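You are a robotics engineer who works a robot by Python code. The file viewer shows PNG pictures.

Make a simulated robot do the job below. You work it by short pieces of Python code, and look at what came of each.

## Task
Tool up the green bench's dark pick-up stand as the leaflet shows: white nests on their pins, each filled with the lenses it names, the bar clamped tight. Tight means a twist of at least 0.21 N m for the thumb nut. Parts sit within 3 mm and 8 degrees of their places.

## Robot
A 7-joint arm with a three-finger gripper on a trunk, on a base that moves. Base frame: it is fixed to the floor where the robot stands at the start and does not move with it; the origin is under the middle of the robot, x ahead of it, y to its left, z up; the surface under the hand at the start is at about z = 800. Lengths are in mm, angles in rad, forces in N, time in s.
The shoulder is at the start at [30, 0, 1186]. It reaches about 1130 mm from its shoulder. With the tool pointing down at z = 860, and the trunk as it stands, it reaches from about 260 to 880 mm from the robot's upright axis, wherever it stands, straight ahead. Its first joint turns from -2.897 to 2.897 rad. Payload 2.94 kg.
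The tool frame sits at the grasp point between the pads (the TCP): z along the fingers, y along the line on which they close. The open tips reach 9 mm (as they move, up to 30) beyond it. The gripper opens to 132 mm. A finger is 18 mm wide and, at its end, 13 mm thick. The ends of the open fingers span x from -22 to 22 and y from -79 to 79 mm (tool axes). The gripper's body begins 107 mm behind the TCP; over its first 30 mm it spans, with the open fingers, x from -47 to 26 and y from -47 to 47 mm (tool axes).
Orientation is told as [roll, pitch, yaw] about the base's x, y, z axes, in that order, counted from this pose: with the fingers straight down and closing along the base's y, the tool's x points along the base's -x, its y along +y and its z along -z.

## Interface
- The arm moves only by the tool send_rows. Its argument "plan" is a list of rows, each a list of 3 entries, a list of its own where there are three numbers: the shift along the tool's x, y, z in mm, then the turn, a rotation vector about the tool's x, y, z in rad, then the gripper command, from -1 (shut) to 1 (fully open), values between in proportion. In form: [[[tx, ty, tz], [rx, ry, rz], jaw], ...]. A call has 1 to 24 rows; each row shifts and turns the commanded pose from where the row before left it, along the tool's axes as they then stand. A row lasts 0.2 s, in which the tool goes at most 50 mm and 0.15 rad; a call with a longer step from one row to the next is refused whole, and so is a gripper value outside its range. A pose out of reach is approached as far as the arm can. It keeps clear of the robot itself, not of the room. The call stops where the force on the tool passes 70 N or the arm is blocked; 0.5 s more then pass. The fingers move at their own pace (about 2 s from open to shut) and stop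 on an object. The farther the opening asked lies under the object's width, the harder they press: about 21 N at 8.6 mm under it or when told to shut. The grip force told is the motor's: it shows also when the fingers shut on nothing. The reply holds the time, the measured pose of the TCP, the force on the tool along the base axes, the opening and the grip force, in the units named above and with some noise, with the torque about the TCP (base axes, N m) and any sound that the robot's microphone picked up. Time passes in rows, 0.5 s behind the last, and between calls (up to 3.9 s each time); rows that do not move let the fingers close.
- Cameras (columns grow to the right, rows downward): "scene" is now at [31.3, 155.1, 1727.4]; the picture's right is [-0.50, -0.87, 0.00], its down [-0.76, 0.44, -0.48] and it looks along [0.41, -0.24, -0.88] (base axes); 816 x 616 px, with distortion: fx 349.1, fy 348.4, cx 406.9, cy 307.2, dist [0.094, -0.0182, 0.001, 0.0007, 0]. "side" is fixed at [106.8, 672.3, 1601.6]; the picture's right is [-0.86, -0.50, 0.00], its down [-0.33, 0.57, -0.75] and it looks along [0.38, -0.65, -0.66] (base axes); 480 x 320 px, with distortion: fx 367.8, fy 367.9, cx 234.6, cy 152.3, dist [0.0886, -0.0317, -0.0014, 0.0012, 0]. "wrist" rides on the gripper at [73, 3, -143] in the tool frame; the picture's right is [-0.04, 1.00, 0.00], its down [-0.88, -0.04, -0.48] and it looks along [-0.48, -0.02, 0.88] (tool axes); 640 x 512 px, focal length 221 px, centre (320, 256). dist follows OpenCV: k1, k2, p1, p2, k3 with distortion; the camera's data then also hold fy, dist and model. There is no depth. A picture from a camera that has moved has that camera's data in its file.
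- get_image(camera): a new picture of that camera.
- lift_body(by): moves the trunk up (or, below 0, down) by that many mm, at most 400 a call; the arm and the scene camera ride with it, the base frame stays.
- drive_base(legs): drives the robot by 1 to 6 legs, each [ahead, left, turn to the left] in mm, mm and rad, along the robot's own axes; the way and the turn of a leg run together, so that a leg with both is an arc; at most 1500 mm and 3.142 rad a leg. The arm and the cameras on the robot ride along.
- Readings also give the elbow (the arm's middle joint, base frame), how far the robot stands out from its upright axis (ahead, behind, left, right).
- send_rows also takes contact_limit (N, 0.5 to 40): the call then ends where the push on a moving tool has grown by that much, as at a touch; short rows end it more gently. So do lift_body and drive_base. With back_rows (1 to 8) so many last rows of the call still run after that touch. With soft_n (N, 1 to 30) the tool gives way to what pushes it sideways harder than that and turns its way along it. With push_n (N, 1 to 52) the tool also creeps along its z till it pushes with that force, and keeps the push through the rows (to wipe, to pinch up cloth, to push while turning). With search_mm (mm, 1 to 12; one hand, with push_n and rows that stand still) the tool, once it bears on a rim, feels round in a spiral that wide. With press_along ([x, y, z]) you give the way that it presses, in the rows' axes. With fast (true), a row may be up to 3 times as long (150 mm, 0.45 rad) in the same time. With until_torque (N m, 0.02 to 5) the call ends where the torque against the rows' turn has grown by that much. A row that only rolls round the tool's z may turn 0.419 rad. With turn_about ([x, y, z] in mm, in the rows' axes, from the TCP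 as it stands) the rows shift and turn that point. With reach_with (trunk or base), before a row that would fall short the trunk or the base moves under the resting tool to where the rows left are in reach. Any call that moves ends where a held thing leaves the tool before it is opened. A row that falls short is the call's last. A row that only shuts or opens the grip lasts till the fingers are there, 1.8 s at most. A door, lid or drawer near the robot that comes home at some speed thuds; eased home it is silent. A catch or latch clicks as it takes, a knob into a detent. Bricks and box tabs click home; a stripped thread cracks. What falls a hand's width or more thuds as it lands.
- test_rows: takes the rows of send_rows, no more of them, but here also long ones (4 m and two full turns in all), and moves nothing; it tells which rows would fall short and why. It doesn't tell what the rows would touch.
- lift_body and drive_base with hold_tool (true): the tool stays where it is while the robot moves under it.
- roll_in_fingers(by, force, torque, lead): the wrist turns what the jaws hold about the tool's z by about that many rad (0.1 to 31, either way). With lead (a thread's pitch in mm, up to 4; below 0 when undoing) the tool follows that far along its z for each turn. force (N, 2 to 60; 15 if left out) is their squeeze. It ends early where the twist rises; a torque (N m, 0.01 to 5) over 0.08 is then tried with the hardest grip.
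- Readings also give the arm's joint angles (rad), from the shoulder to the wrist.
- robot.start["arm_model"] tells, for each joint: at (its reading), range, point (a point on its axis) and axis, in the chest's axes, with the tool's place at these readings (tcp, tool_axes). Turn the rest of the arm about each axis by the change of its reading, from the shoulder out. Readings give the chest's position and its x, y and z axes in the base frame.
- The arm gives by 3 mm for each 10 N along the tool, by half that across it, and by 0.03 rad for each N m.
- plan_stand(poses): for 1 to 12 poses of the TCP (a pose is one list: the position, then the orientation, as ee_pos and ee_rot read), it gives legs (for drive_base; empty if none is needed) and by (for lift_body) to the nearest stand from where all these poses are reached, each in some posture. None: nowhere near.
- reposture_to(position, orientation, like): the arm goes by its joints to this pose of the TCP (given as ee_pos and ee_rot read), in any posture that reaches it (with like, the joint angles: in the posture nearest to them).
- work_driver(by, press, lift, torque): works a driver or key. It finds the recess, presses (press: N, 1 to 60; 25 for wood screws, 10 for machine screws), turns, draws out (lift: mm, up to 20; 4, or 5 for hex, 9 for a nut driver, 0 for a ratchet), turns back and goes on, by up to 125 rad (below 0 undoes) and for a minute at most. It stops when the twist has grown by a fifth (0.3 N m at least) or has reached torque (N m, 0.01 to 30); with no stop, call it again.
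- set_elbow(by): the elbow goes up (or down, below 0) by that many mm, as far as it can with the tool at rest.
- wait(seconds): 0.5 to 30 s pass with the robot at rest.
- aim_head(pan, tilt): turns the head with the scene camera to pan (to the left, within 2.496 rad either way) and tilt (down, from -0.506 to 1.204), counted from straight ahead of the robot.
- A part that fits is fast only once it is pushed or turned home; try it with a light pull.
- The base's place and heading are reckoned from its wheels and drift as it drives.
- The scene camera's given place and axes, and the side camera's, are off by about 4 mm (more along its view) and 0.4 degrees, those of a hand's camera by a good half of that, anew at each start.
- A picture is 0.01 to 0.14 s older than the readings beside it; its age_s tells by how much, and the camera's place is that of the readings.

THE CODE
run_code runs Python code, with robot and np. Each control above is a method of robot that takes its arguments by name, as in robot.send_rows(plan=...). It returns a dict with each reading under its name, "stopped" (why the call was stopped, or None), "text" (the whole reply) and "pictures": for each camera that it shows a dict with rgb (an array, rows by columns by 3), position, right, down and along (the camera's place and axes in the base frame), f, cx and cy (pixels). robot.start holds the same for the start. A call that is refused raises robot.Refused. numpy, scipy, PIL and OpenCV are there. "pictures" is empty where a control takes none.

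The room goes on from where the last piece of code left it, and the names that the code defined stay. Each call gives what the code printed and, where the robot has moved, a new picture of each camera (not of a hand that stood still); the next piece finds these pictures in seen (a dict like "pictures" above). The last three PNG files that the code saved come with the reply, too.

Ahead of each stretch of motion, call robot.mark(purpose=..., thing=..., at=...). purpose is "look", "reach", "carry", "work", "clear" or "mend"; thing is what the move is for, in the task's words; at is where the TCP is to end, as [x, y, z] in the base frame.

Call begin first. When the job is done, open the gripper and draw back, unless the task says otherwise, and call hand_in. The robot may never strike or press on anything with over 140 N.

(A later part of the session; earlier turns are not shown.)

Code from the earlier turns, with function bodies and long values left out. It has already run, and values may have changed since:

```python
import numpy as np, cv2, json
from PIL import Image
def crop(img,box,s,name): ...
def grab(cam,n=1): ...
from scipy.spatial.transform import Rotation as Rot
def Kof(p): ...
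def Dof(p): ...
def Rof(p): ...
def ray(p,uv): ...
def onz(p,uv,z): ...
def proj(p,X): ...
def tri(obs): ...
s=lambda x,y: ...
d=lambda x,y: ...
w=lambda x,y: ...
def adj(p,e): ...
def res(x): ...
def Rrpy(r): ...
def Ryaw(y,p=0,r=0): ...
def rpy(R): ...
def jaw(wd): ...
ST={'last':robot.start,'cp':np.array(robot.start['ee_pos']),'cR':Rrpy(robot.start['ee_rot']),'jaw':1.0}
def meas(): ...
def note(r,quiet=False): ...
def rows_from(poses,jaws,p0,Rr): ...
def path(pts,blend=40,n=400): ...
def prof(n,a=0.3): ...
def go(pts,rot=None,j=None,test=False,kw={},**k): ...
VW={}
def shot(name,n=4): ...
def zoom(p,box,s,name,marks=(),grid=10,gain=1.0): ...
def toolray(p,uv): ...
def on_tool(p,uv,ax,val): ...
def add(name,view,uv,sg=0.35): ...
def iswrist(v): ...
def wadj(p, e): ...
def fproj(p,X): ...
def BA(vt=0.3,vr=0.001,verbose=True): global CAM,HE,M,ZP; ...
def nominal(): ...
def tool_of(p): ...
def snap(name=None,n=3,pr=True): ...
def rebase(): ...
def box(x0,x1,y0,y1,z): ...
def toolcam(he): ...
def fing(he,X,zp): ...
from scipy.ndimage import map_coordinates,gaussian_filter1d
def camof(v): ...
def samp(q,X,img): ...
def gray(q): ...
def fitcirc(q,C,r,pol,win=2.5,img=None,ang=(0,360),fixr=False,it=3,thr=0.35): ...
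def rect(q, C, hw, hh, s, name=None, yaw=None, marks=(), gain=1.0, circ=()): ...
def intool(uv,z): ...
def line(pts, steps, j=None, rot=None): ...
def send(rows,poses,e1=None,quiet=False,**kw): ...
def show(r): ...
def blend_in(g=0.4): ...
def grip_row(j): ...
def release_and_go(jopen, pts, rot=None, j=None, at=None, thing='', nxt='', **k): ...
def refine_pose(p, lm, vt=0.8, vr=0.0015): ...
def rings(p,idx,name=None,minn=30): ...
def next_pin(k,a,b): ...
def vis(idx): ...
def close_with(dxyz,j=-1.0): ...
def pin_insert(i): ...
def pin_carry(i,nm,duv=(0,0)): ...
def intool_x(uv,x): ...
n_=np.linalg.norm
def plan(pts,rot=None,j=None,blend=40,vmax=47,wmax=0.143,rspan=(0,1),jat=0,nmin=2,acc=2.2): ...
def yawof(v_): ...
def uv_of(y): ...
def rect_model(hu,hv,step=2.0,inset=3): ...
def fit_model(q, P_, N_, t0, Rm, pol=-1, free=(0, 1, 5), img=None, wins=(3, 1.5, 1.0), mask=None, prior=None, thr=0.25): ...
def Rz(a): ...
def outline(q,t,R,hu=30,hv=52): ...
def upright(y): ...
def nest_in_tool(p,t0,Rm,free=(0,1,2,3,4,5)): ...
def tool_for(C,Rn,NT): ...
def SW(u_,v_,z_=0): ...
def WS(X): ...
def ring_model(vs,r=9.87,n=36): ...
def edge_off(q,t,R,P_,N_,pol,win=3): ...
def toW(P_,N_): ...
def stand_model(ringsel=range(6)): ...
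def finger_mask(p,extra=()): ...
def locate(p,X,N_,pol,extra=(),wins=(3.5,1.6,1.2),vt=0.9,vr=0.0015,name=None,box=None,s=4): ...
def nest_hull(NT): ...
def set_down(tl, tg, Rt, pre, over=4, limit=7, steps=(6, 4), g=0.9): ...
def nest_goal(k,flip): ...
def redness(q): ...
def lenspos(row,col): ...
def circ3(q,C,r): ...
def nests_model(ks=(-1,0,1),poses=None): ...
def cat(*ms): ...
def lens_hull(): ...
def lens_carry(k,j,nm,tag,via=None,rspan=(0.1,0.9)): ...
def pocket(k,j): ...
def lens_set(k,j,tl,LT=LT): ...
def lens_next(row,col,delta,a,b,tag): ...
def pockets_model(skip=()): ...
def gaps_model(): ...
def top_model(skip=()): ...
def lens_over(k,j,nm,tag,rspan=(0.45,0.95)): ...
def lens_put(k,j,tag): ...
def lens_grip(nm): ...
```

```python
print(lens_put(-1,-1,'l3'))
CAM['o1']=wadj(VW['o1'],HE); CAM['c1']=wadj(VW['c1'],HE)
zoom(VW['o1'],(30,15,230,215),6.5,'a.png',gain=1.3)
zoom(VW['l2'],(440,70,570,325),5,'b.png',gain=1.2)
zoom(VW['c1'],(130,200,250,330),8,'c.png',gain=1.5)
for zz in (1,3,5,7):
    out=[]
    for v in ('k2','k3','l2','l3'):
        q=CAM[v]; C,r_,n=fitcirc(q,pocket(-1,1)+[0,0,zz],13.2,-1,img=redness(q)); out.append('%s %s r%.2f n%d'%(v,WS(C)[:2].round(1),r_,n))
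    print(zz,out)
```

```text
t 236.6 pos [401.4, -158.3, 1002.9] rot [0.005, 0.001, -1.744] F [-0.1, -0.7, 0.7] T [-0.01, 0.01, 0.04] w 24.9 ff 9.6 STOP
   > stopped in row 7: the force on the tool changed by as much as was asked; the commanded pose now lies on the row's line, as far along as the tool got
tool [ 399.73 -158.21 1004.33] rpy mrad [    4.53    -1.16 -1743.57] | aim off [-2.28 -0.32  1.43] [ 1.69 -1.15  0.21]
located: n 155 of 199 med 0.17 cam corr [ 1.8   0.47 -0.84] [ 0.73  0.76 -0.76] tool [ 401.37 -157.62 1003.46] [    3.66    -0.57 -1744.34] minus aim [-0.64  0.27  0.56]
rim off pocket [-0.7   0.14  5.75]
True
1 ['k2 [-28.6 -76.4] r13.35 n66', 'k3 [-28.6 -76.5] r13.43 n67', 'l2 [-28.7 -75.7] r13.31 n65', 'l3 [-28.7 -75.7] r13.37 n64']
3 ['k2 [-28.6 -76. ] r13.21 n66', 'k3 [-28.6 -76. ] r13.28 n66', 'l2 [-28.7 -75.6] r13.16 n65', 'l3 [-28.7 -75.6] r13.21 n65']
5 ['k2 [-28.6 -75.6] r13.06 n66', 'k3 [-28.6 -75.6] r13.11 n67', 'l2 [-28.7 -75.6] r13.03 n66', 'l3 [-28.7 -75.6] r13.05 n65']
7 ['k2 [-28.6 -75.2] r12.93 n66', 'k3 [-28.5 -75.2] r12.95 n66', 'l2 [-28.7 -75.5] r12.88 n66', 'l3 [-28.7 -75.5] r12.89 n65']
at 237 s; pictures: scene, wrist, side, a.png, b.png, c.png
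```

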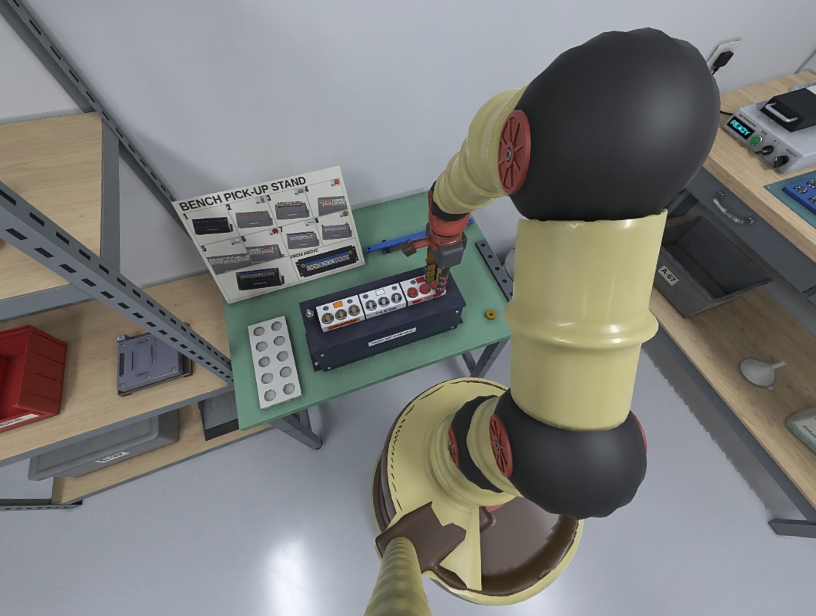

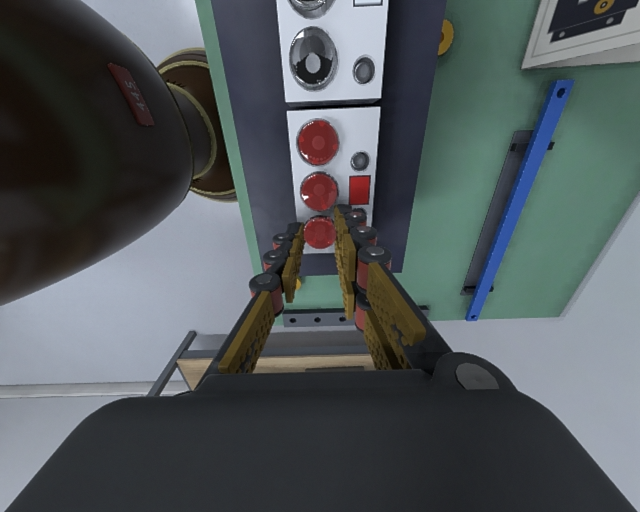

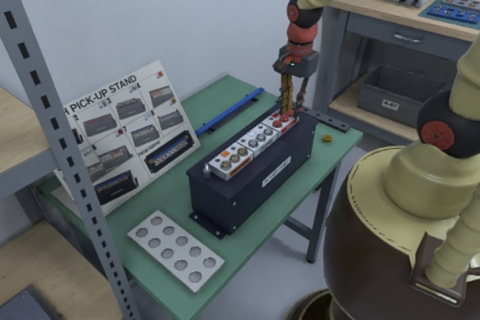

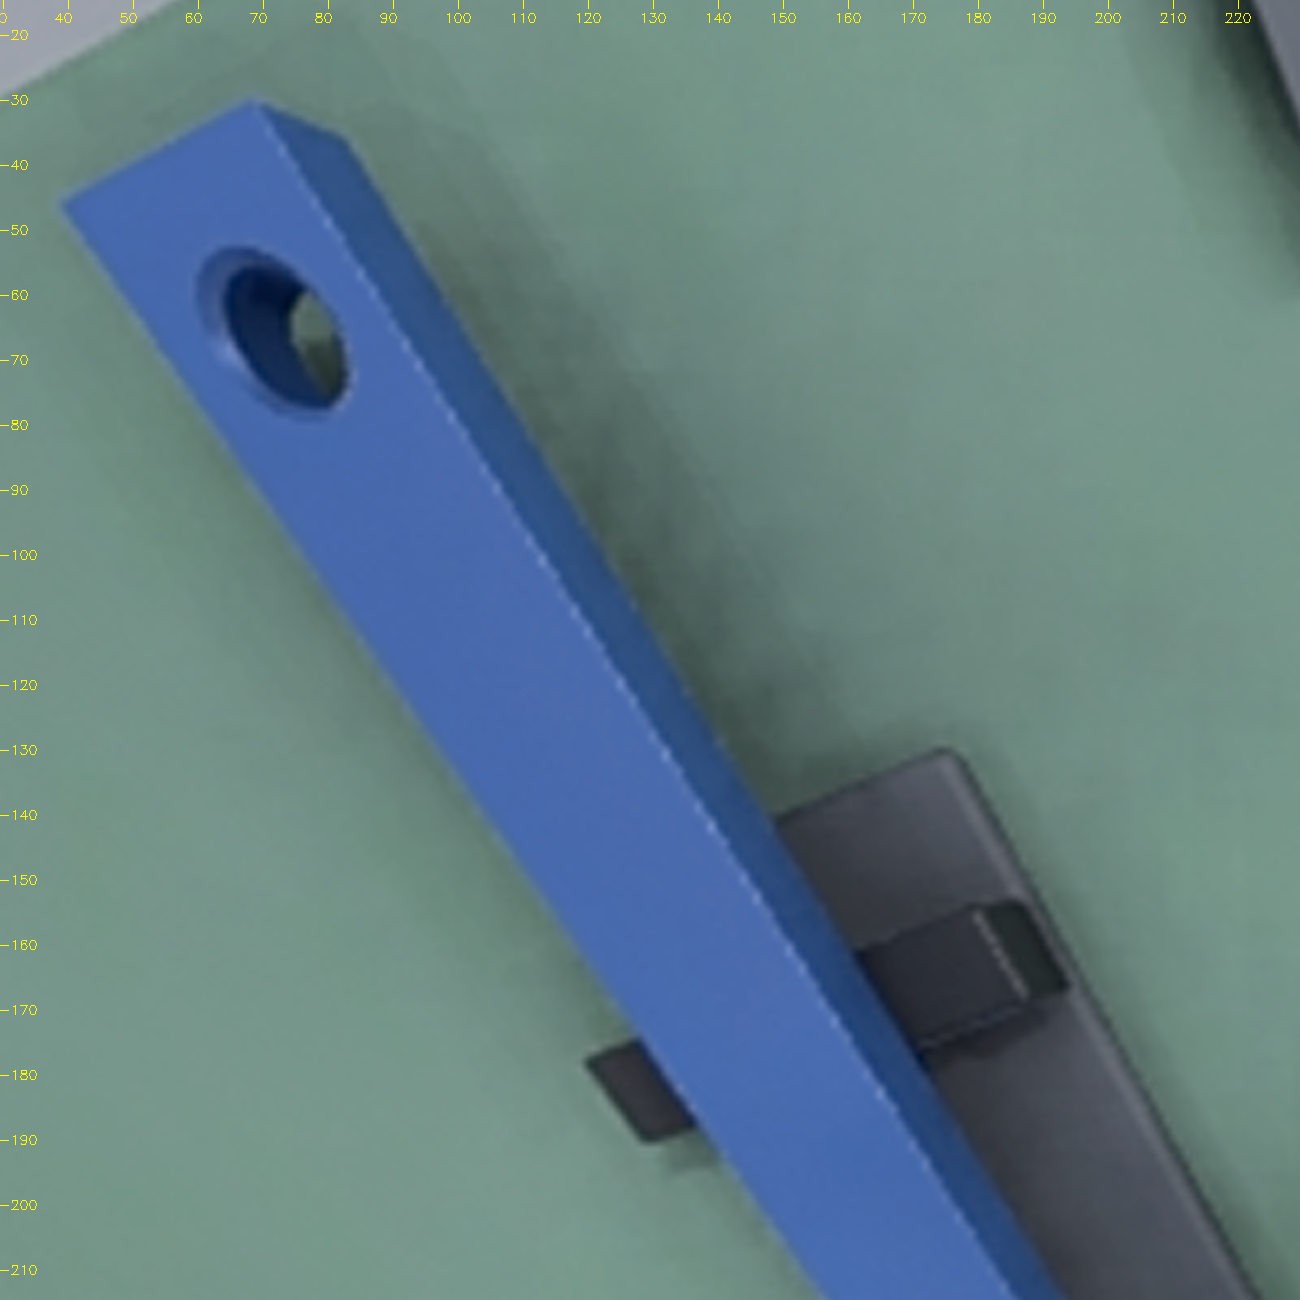

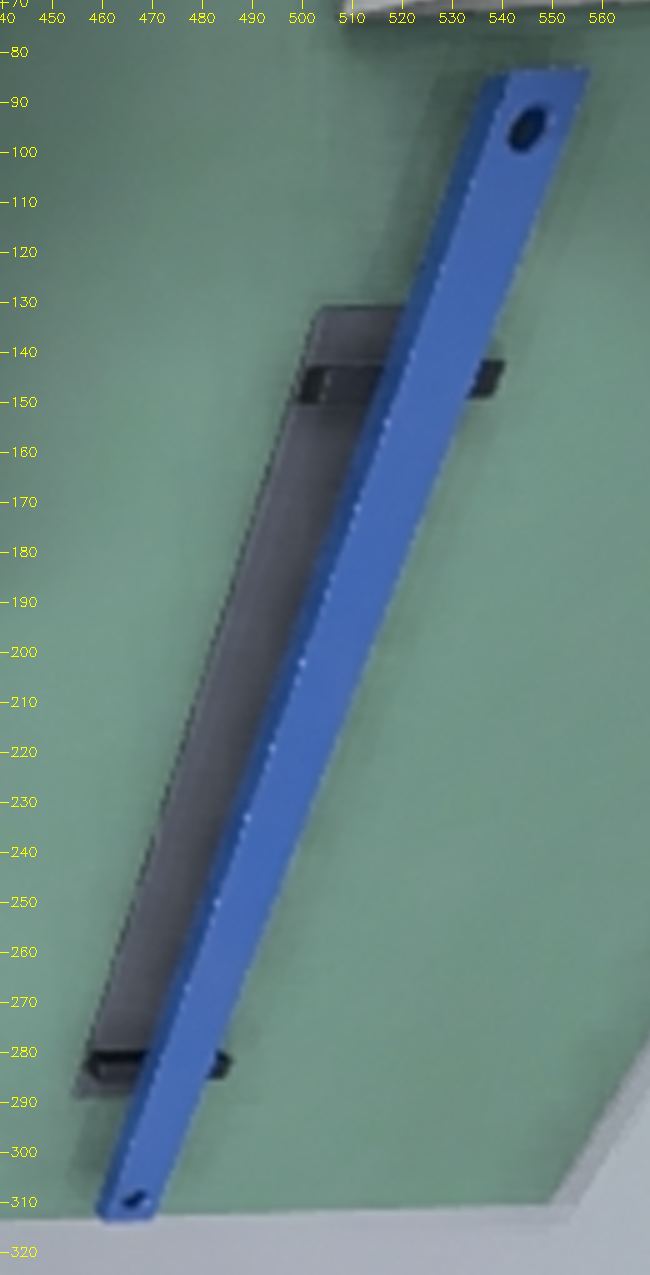

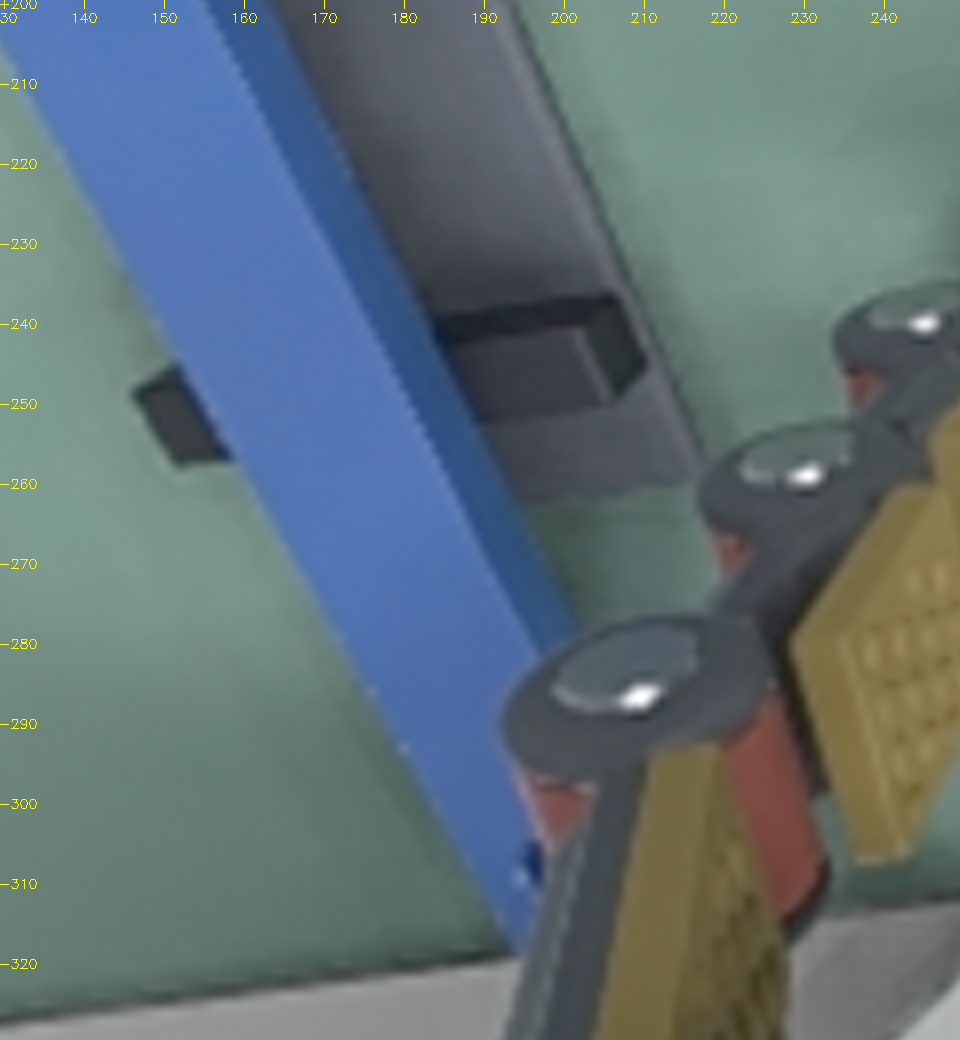

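```python
ims=[zoom(VW['p6'],(305,305,365,350),8,None,gain=1.3),zoom(VW['c3'],(100,145,160,190),8,None,gain=1.3),zoom(VW['c4'],(80,150,140,195),8,None,gain=1.3)]
ims2=[zoom(VW['p4'],(585,355,645,400),8,None,gain=1.3),zoom(VW['k2'],(505,105,565,150),8,None,gain=1.3),zoom(VW['h5a'],(160,302,220,347),8,None,gain=1.3)]
Image.fromarray(np.vstack([np.hstack(ims),np.hstack(ims2)])).save('a.png')
print('R far corner',tri([(CAM['o1'],(39,46)),(CAM['l2'],(470,313.5))]))
print('R near corner',tri([(CAM['o1'],(68.5,29.7)),(CAM['l2'],(461.3,313.7))]))
```

```text
R far corner (array([ 653.63, -474.42,  817.99]), [array([ 1.8, -0.3]), array([0.5, 0.1])])
R near corner (array([ 636.28, -472.95,  815.67]), [array([-0.4,  0.2]), array([-0.1, -0. ])])
at 237 s; pictures: a.png
```

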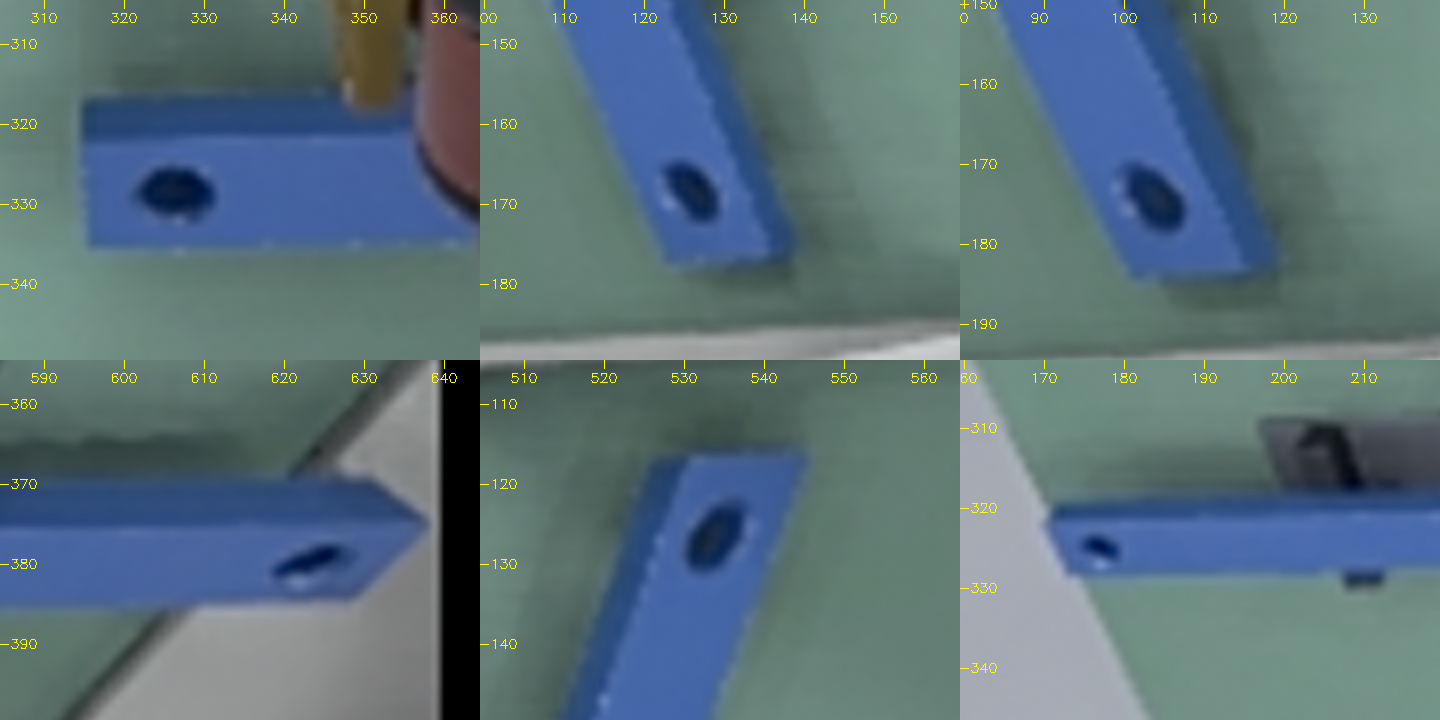

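```python
CAM['p4']=wadj(VW['p4'],HE)
BC={'Rfar':[('o1',(39,46)),('p6',(315.5,335.7)),('h5a',(173,328.7)),('l2',(470,313.5))],
 'Rnear':[('o1',(68.5,29.7)),('p6',(314.7,322.3)),('h5a',(170.2,321.9)),('l2',(461.3,313.7))],
 'Rnearlow':[('o1',(83,36)),('p6',(314.7,316.9))],
 'Lfar':[('c3',(122.8,177.6)),('c4',(100.8,184.5)),('k2',(545.4,116)),('l2',(557.3,83.3)),('p4',(629.3,384.4))],
 'Lnear':[('c3',(136,177.1)),('c4',(115.5,183.6)),('k2',(530.7,116.3)),('l2',(540.5,83.7)),('p4',(638.3,375))],
 'Lnearlow':[('c3',(139.3,175)),('c4',(119.3,182.3)),('k2',(526.5,116.4)),('p4',(630.5,369))],
 'holeR':[('o1',(71.7,65.8)),('p6',(326.4,329)),('h5a',(176.8,325.3))],
 'holeL':[('c3',(125.4,168.7)),('c4',(103.2,174.4)),('k2',(534.3,126.5)),('l2',(545.4,95.3)),('p4',(623.7,380.1))]}
BP={}
for k,o in BC.items():
    BP[k],e=tri([(CAM[v],uv) for v,uv in o]); print(k,BP[k],[a.tolist() for a in e])
print('len',n_(BP['Rfar']-BP['Lfar']),n_(BP['Rnear']-BP['Lnear']),'wid',n_(BP['Rfar']-BP['Rnear']),n_(BP['Lfar']-BP['Lnear']),'holes',n_(BP['holeR']-BP['holeL']))
q=CAM['o1']; print(fitcirc(q,onz(q,(71.7,65.8),BP['holeR'][2]),5.8,1,img=q['flt'][...,2],win=1.2),fitcirc(q,onz(q,(73,66.5),BP['holeR'][2]),4.5,1,img=q['flt'][...,2],win=1))
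# studs and posts
ST_={'topL':[('o4',(348.0,131.0)),('h1b',(378.4,248.5)),('h1a',(369.7,233.2)),('e2',(356.7,180.6))],'postL':[('o4',(345.2,131.6)),('h1b',(374.2,238.9)),('h1a',(366.6,225.3)),('e2',(354.2,177.6))]}
for k,o in ST_.items():
    X,e=tri([(CAM[v],uv) for v,uv in o]); print(k,WS(X),[a.tolist() for a in e])
zoom(VW['h4a'],(535,190,625,245),14,'a.png',gain=1.3,marks=[circ3(CAM['h4a'],SW(0,178,z_),r_) for z_,r_ in((24,9),(42,4))])
```

```text
Rfar [ 651.14 -471.73  821.28] [[2.8, 0.6], [-0.2, -0.4], [0.3, 0.3], [0.3, 0.5]]
Rnear [ 633.15 -468.74  820.29] [[2.1, 2.4], [-0.4, -0.1], [0.2, 0.3], [-0.3, 0.3]]
Rnearlow [ 632.   -468.3   814.26] [[0.9, 0.3], [-0.1, 0.3]]
Lfar [717.63 -97.17 820.4 ] [[0.3, -0.3], [1.0, -0.1], [0.2, -0.1], [0.3, -0.6], [0.1, 1.2]]
Lnear [699.22 -93.66 819.34] [[0.1, -0.2], [0.8, 0.1], [-0.2, 0.1], [1.0, -0.4], [0.0, 0.3]]
Lnearlow [699.32 -94.14 812.14] [[0.0, 0.7], [1.0, 0.1], [-0.5, 0.9], [-0.1, 0.8]]
holeR [ 642.79 -458.05  822.79] [[1.9, 0.1], [-0.2, 0.1], [0.0, 0.3]]
holeL [ 706.5  -107.29  820.11] [[0.2, -0.2], [1.0, 0.2], [0.2, 0.2], [0.1, -0.5], [0.0, 0.9]]
len 380.4155238141088 380.8558863918641 wid 18.264379628955464 18.77439390373179 holes 356.5085480003676
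(array([ 643.76, -458.63,  822.79]), np.float64(5.454355179455617), 51) (array([ 642.91, -457.88,  822.79]), np.float64(4.635248792988096), 65)
topL [ -0.28 178.02  39.35] [[0.1, -0.2], [0.0, 0.0], [0.2, -0.5], [0.4, 0.4]]
postL [ -0.43 178.06  23.88] [[-0.3, -0.5], [-0.4, 0.1], [-0.1, 0.3], [-0.2, -0.1]]
at 237 s; pictures: a.png
```

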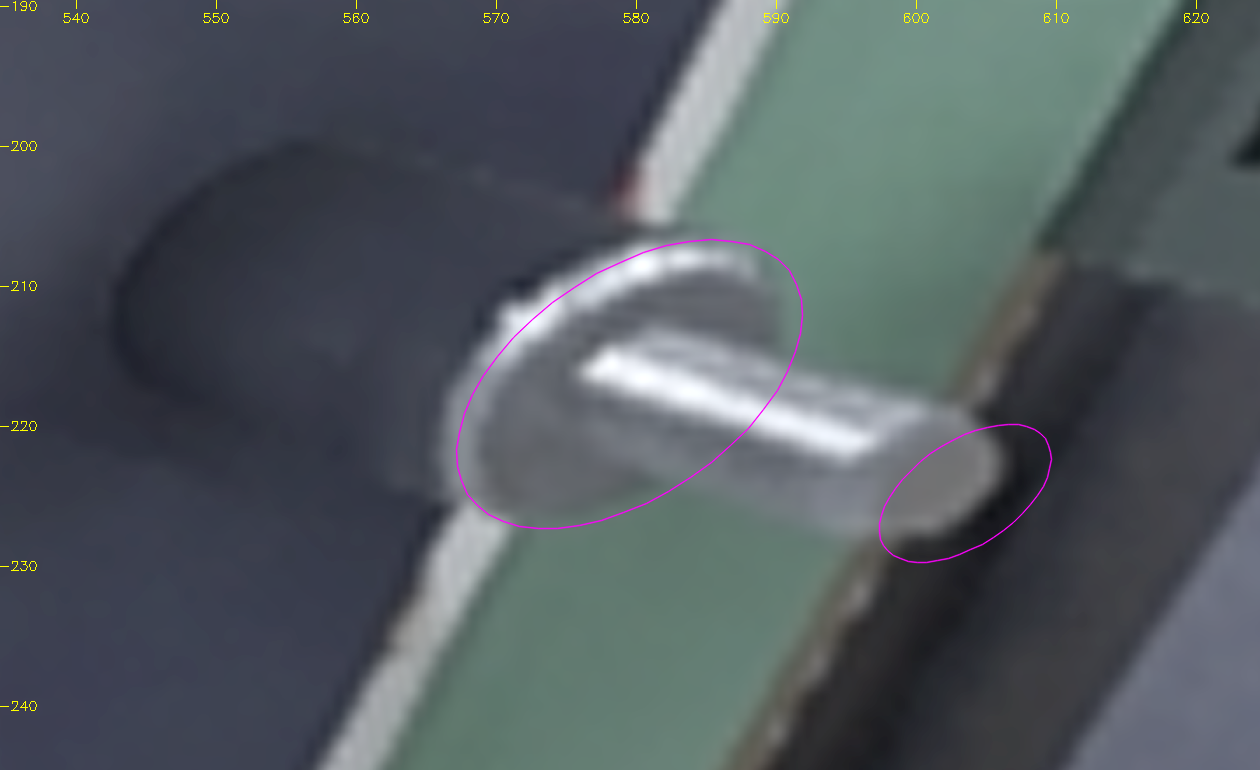

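```python
def dome_tile(v,P_,s=13,h=22):
    q=CAM[v]; c=fproj(q,P_+[0,0,4])[0]
    return zoom(VW[v],(int(c[0])-h,int(c[1])-h,int(c[0])+h,int(c[1])+h),s,None,marks=[fproj(q,P_+[0,0,z_])[0] for z_ in(3,6,9,12)]+[circ3(q,P_+[0,0,3.3],13.2)],gain=1.3,grid=0)
t1=[dome_tile('i2',pocket(0,-1),10),dome_tile('i3',pocket(0,-1),10),dome_tile('e3',pocket(1,-1),10)]
t2=[dome_tile('l3',pocket(0,-1),10),dome_tile('a2',lenspos(4,1)+[0,0,2.9],10),dome_tile('a2',lenspos(3,1)+[0,0,2.9],10)]
Image.fromarray(np.vstack([np.hstack(t1),np.hstack(t2)])).save('a.png')
zoom(VW['l1'],(500,135,640,310),7,'b.png',gain=1.2)
D=grab('side',6); zoom(D,(195,105,310,185),11,'c.png',gain=1.2)
```

```text
at 237 s; pictures: a.png, b.png, c.png
```

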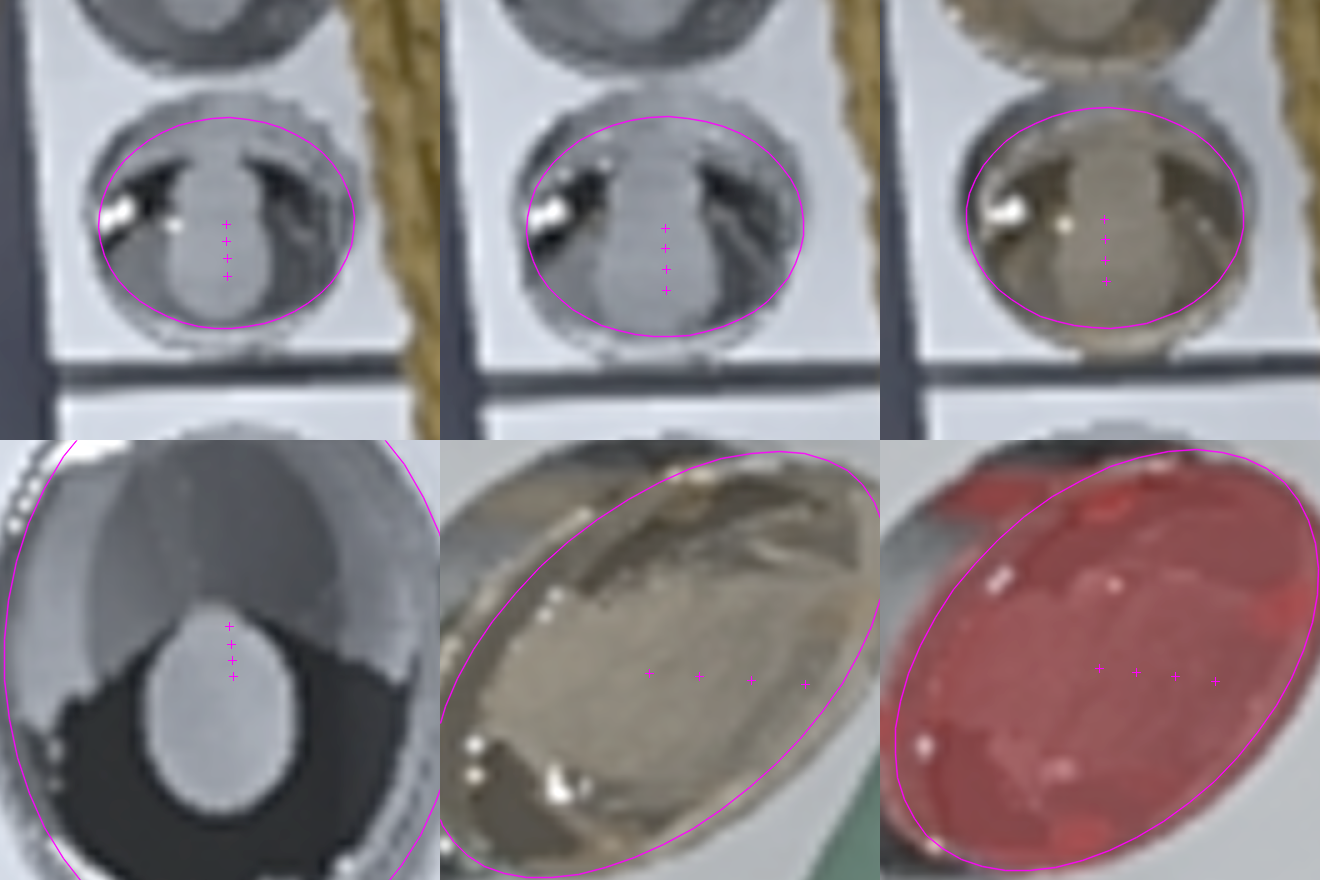

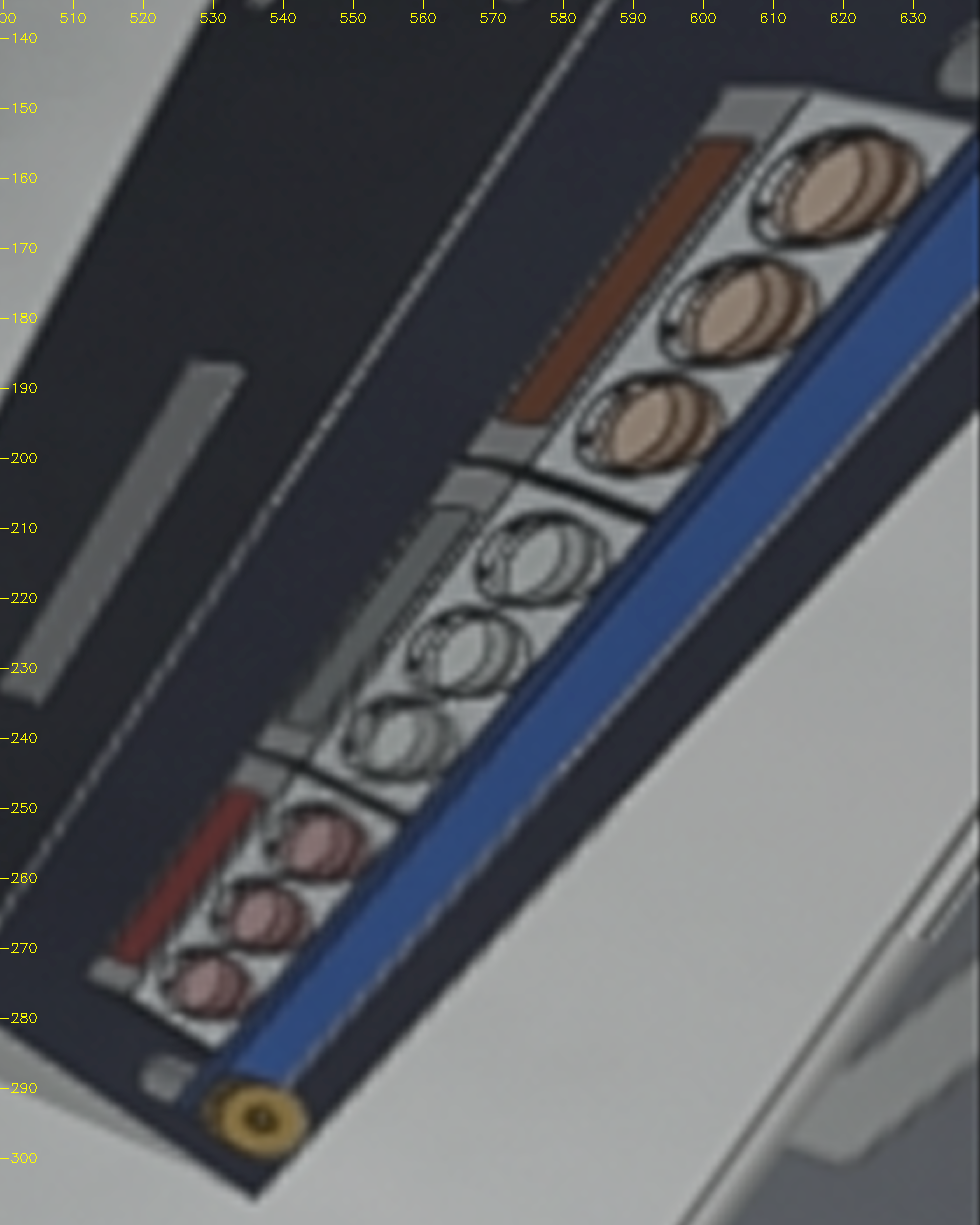

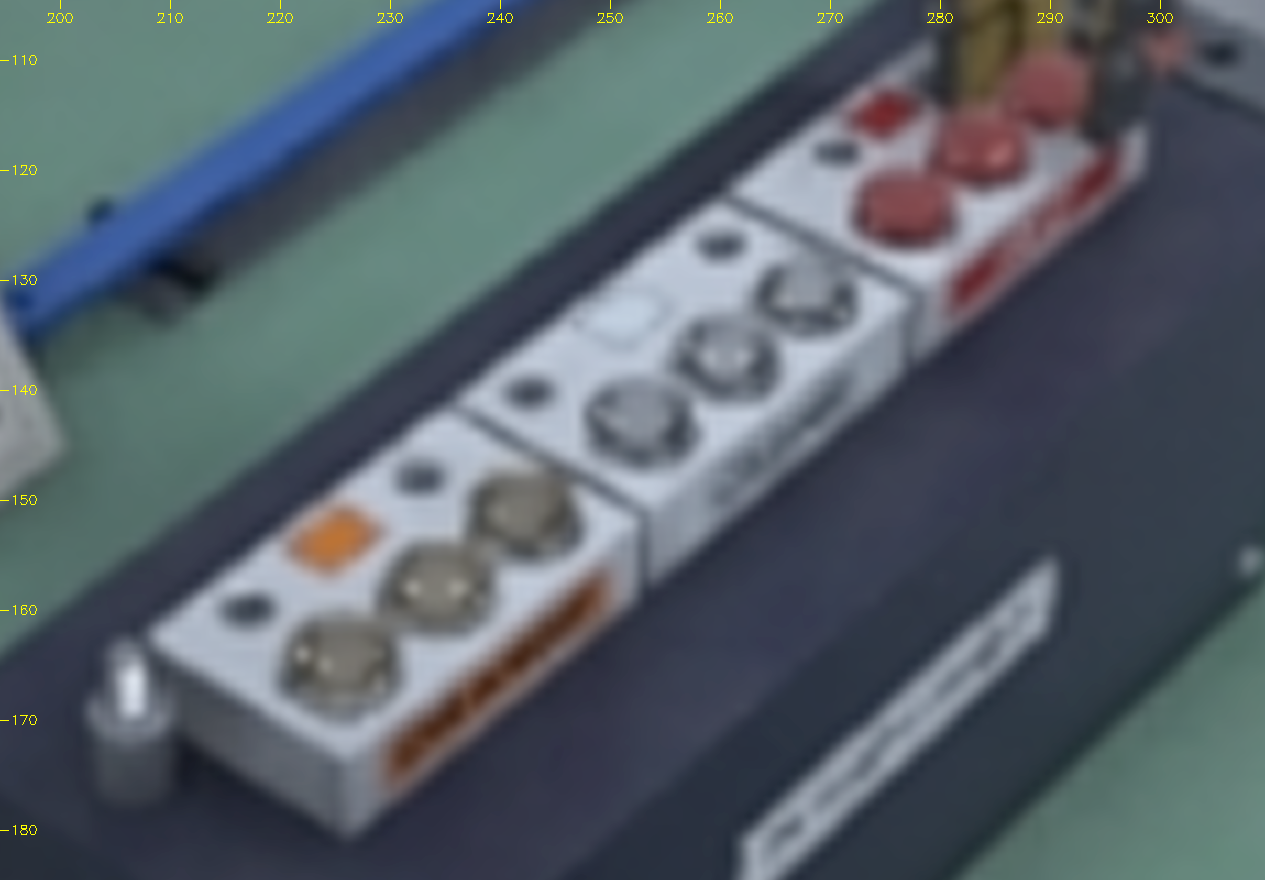

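```python
def blueness(q): f=q['flt']; return f[...,2]-(f[...,0]+f[...,1])/2
Cb=(BP['holeR']+BP['holeL'])/2; Cb[2]=820.3; yb=yawof(BP['holeL']-BP['holeR'])
b=np.arange(-186,187,3.); a=np.arange(-6,6.1,1.5)
BARP=np.vstack([np.c_[9+0*b,b,0*b],np.c_[-9+0*b,b,-8+0*b],np.c_[a,190+0*a,0*a]])
BARN=np.vstack([np.tile(n,(m,1)) for n,m in(([1.,0,0],len(b)),([-1.,0,0],len(b)),([0,1.,0],len(a)))])
th=np.linspace(0,2*np.pi,24,endpoint=False); e=np.c_[np.cos(th),np.sin(th),0*th]
for v in('l2','l3','k2','k3','j2'):
    q=CAM[v]; t,R,info=fit_model(q,BARP,BARN,Cb,Rz(yb),img=blueness(q),wins=(3,1.5,1.2))
    h,r_,n=fitcirc(q,t+R@np.array([0,178,-0.5]),4.9,1,img=q['flt'][...,2],win=2)
    out=[]
    for v_,sg in((125,1),(113,-1)):
        a2=np.arange(-19,-12,1.); out.append(edge_off(q,t,R,np.c_[a2,v_+0*a2,-8+0*a2],np.tile([0,sg,0.],(len(a2),1)),1,win=5))
    a2=np.r_[np.arange(18,22,0.6)]
    for v_,sg in((125,1),(113,-1)): out.append(edge_off(q,t,R,np.c_[a2,v_+0*a2,-8+0*a2],np.tile([0,sg,0.],(len(a2),1)),1,win=5))
    print(v,t,round(Rot.from_matrix(R).as_rotvec()[2],4),info,'hole',(R.T@(h-t)).round(2),round(r_,2),out)
q=CAM['l3']; t,R,info=fit_model(q,BARP,BARN,Cb,Rz(yb),img=blueness(q),wins=(3,1.5,1.2))
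rect(q,t+R@np.array([0,145,-8]),60,40,11,'a.png',yaw=yb,gain=1.5,marks=[t+R@np.array([u_,v_,-8]) for u_ in(-20,20) for v_ in(110,120,130)])
```

```text
l2 [ 675.08 -282.85  820.3 ] -0.1761 (230, 259, 0.24) hole [ -0.01 177.83  -0.5 ] 4.41 [(-0.2, 7), (-1.7, 7), (-0.2, 7), (-1.9, 7)]
l3 [ 675.26 -283.1   820.3 ] -0.1786 (219, 259, 0.23) hole [ -0.85 177.99  -0.5 ] 4.42 [(-0.2, 7), (-2.1, 7), (-0.1, 7), (-2.2, 7)]
k2 [ 675.22 -282.61  820.3 ] -0.1769 (254, 259, 0.23) hole [ -0.56 177.87  -0.5 ] 4.49 [(1.3, 7), (-0.8, 7), (0.2, 7), (-2.4, 7)]
k3 [ 675.15 -282.6   820.3 ] -0.1754 (232, 259, 0.25) hole [  0.01 177.57  -0.5 ] 4.52 [(3.4, 7), (-1.9, 7), (0.5, 7), (-2.1, 7)]
j2 [ 675.05 -282.61  820.3 ] -0.1763 (259, 259, 0.23) hole [ -0.3  177.69  -0.5 ] 4.36 [(1.7, 7), (-1.6, 7), (0.6, 7), (-2.0, 7)]
at 237 s; pictures: a.png
```

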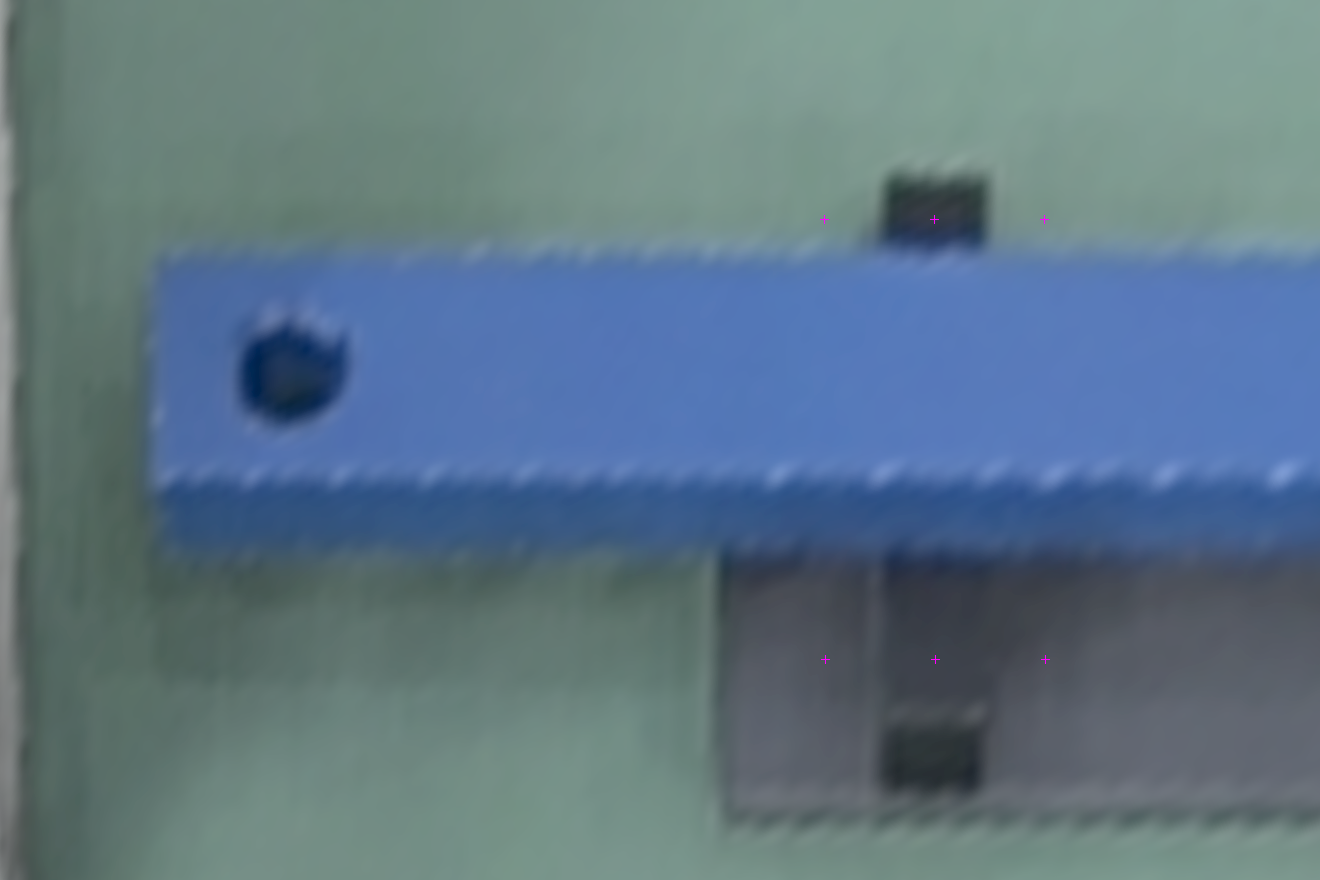

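```python
Cb=np.array([675.15,-282.75,820.3]); yb=-0.1768
robot.mark(purpose='clear',thing='third red lens',at=[float(x) for x in ST['cp']])
close_with([0,0,0.7],jaw(35)); c=ST['cp'].copy()
robot.mark(purpose='reach',thing='bar',at=np.r_[Cb[:2],844].tolist())
go([np.r_[c[:2],1036],np.r_[Cb[:2],1036],np.r_[Cb[:2],857]],upright(yb-np.pi/2),None,blend=[18,90],acc=2.6)
p=snap('m1'); q=wadj(p,HE)
zoom(p,(260,0,380,375),3.6,'a.png',marks=[outline(q,Cb,Rz(yb),9,130)]+[outline(q,Cb+Rz(yb)@np.array([0,s_*120,-8]),Rz(yb),24,5) for s_ in(1,-1)],gain=1.3)
```

```text
t 237.7 pos [399.8, -158.0, 1004.1] rot [0.003, 0.001, -1.744] F [0.0, 0.2, -0.6] T [0.04, 0.02, 0.0] w 34.8 ff 0.1 
t 241.5 pos [674.6, -284.7, 859.7] rot [0.003, 0.001, -1.744] F [-0.3, -0.1, 0.4] T [0.01, 0.01, 0.0] w 34.8 ff 0.1 
tool [ 673.25 -284.04  858.86] rpy mrad [    4.48     0.04 -1743.98] | aim off [-1.9  -1.29  1.86] [1.64 0.04 2.61]
at 241 s; pictures: scene, wrist, side, a.png
```

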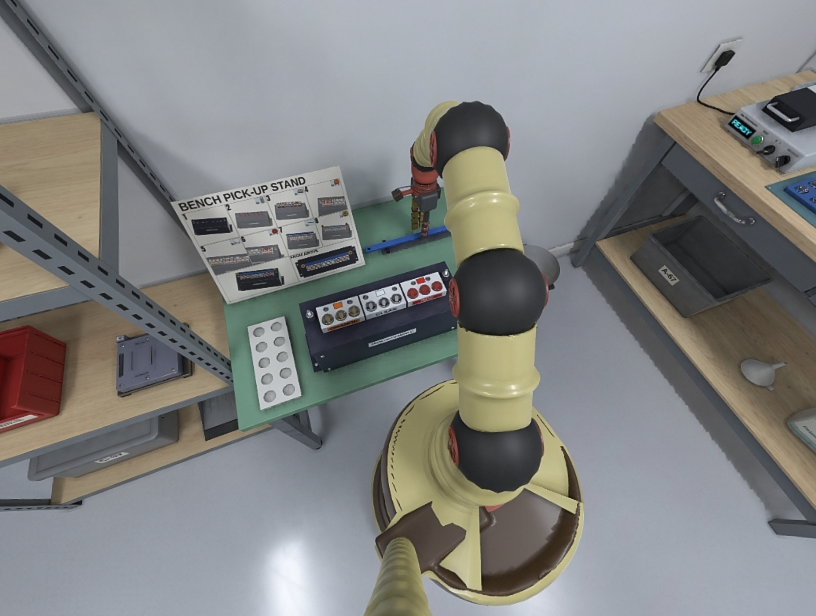

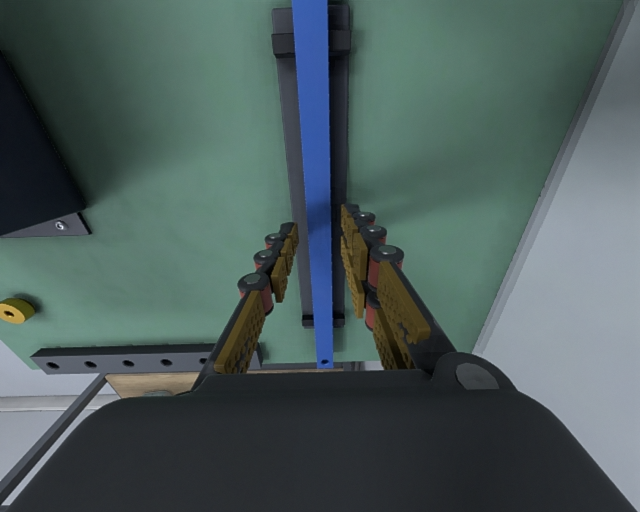

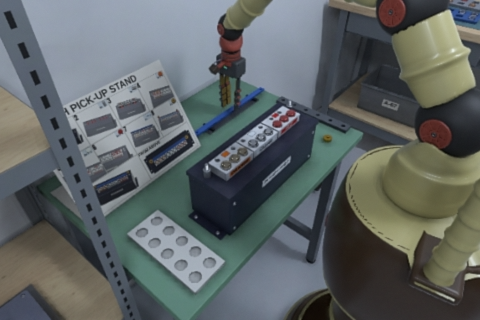

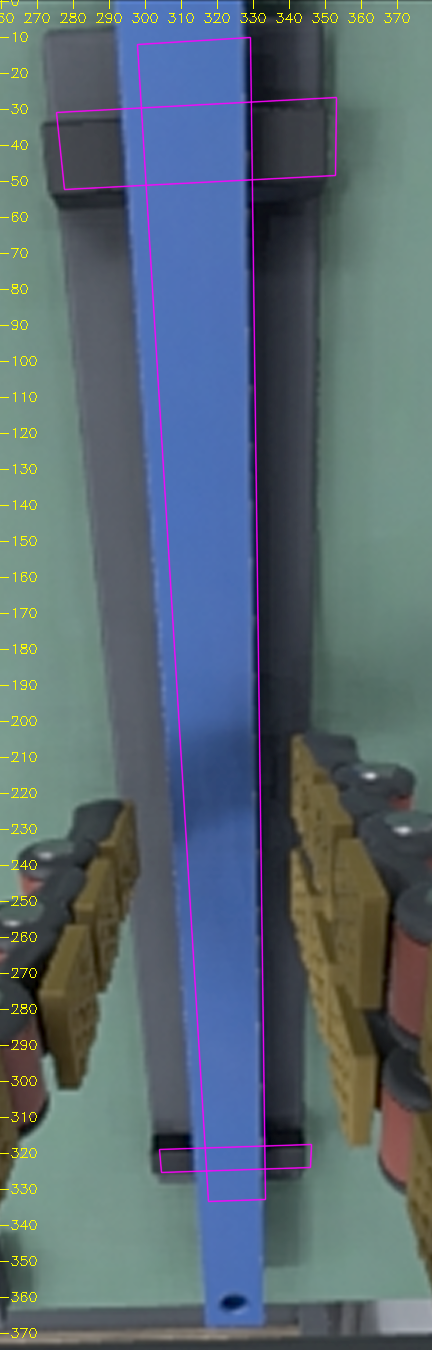

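```python
p=VW['m1']; q=wadj(p,HE); bl=blueness(q)
for v_ in (125,100,60,20,-40,-100,-160):
    b=np.arange(v_-10,v_+10.1,2.)
    o=[edge_off(q,Cb,Rz(yb),np.c_[sg*9+0*b,b,0*b],np.tile([sg,0,0.],(len(b),1)),-1,win=5) for sg in(1,-1)]
    ss=np.arange(-16,16,.1); X=Cb+np.stack([np.c_[ss,bb+0*ss,0*ss] for bb in b])@Rz(yb).T; I=samp(q,X,bl).mean(0); g=gaussian_filter1d(I,3,order=1)
    print(v_,o,'by blue',round(ss[g.argmin()],2),round(ss[g.argmax()],2))
zoom(p,(262,0,362,70),12,'a.png',gain=1.8); zoom(p,(292,305,357,375),14,'b.png',gain=1.6)
```

```text
125 [(-1.0, 9), (3.3, 9)] by blue 8.0 -12.3
100 [(-1.0, 11), (3.3, 11)] by blue 8.0 -12.4
60 [(-1.0, 11), (3.3, 11)] by blue 8.0 -12.4
20 [(-1.1, 11), (3.45, 8)] by blue 7.9 -12.4
-40 [(-1.0, 11), (3.5, 11)] by blue 8.0 -12.4
-100 [(-1.3, 11), (3.6, 11)] by blue 8.0 -12.7
-160 [(-1.1, 7), (4.6, 10)] by blue 7.8 -12.5
at 241 s; pictures: a.png, b.png
```

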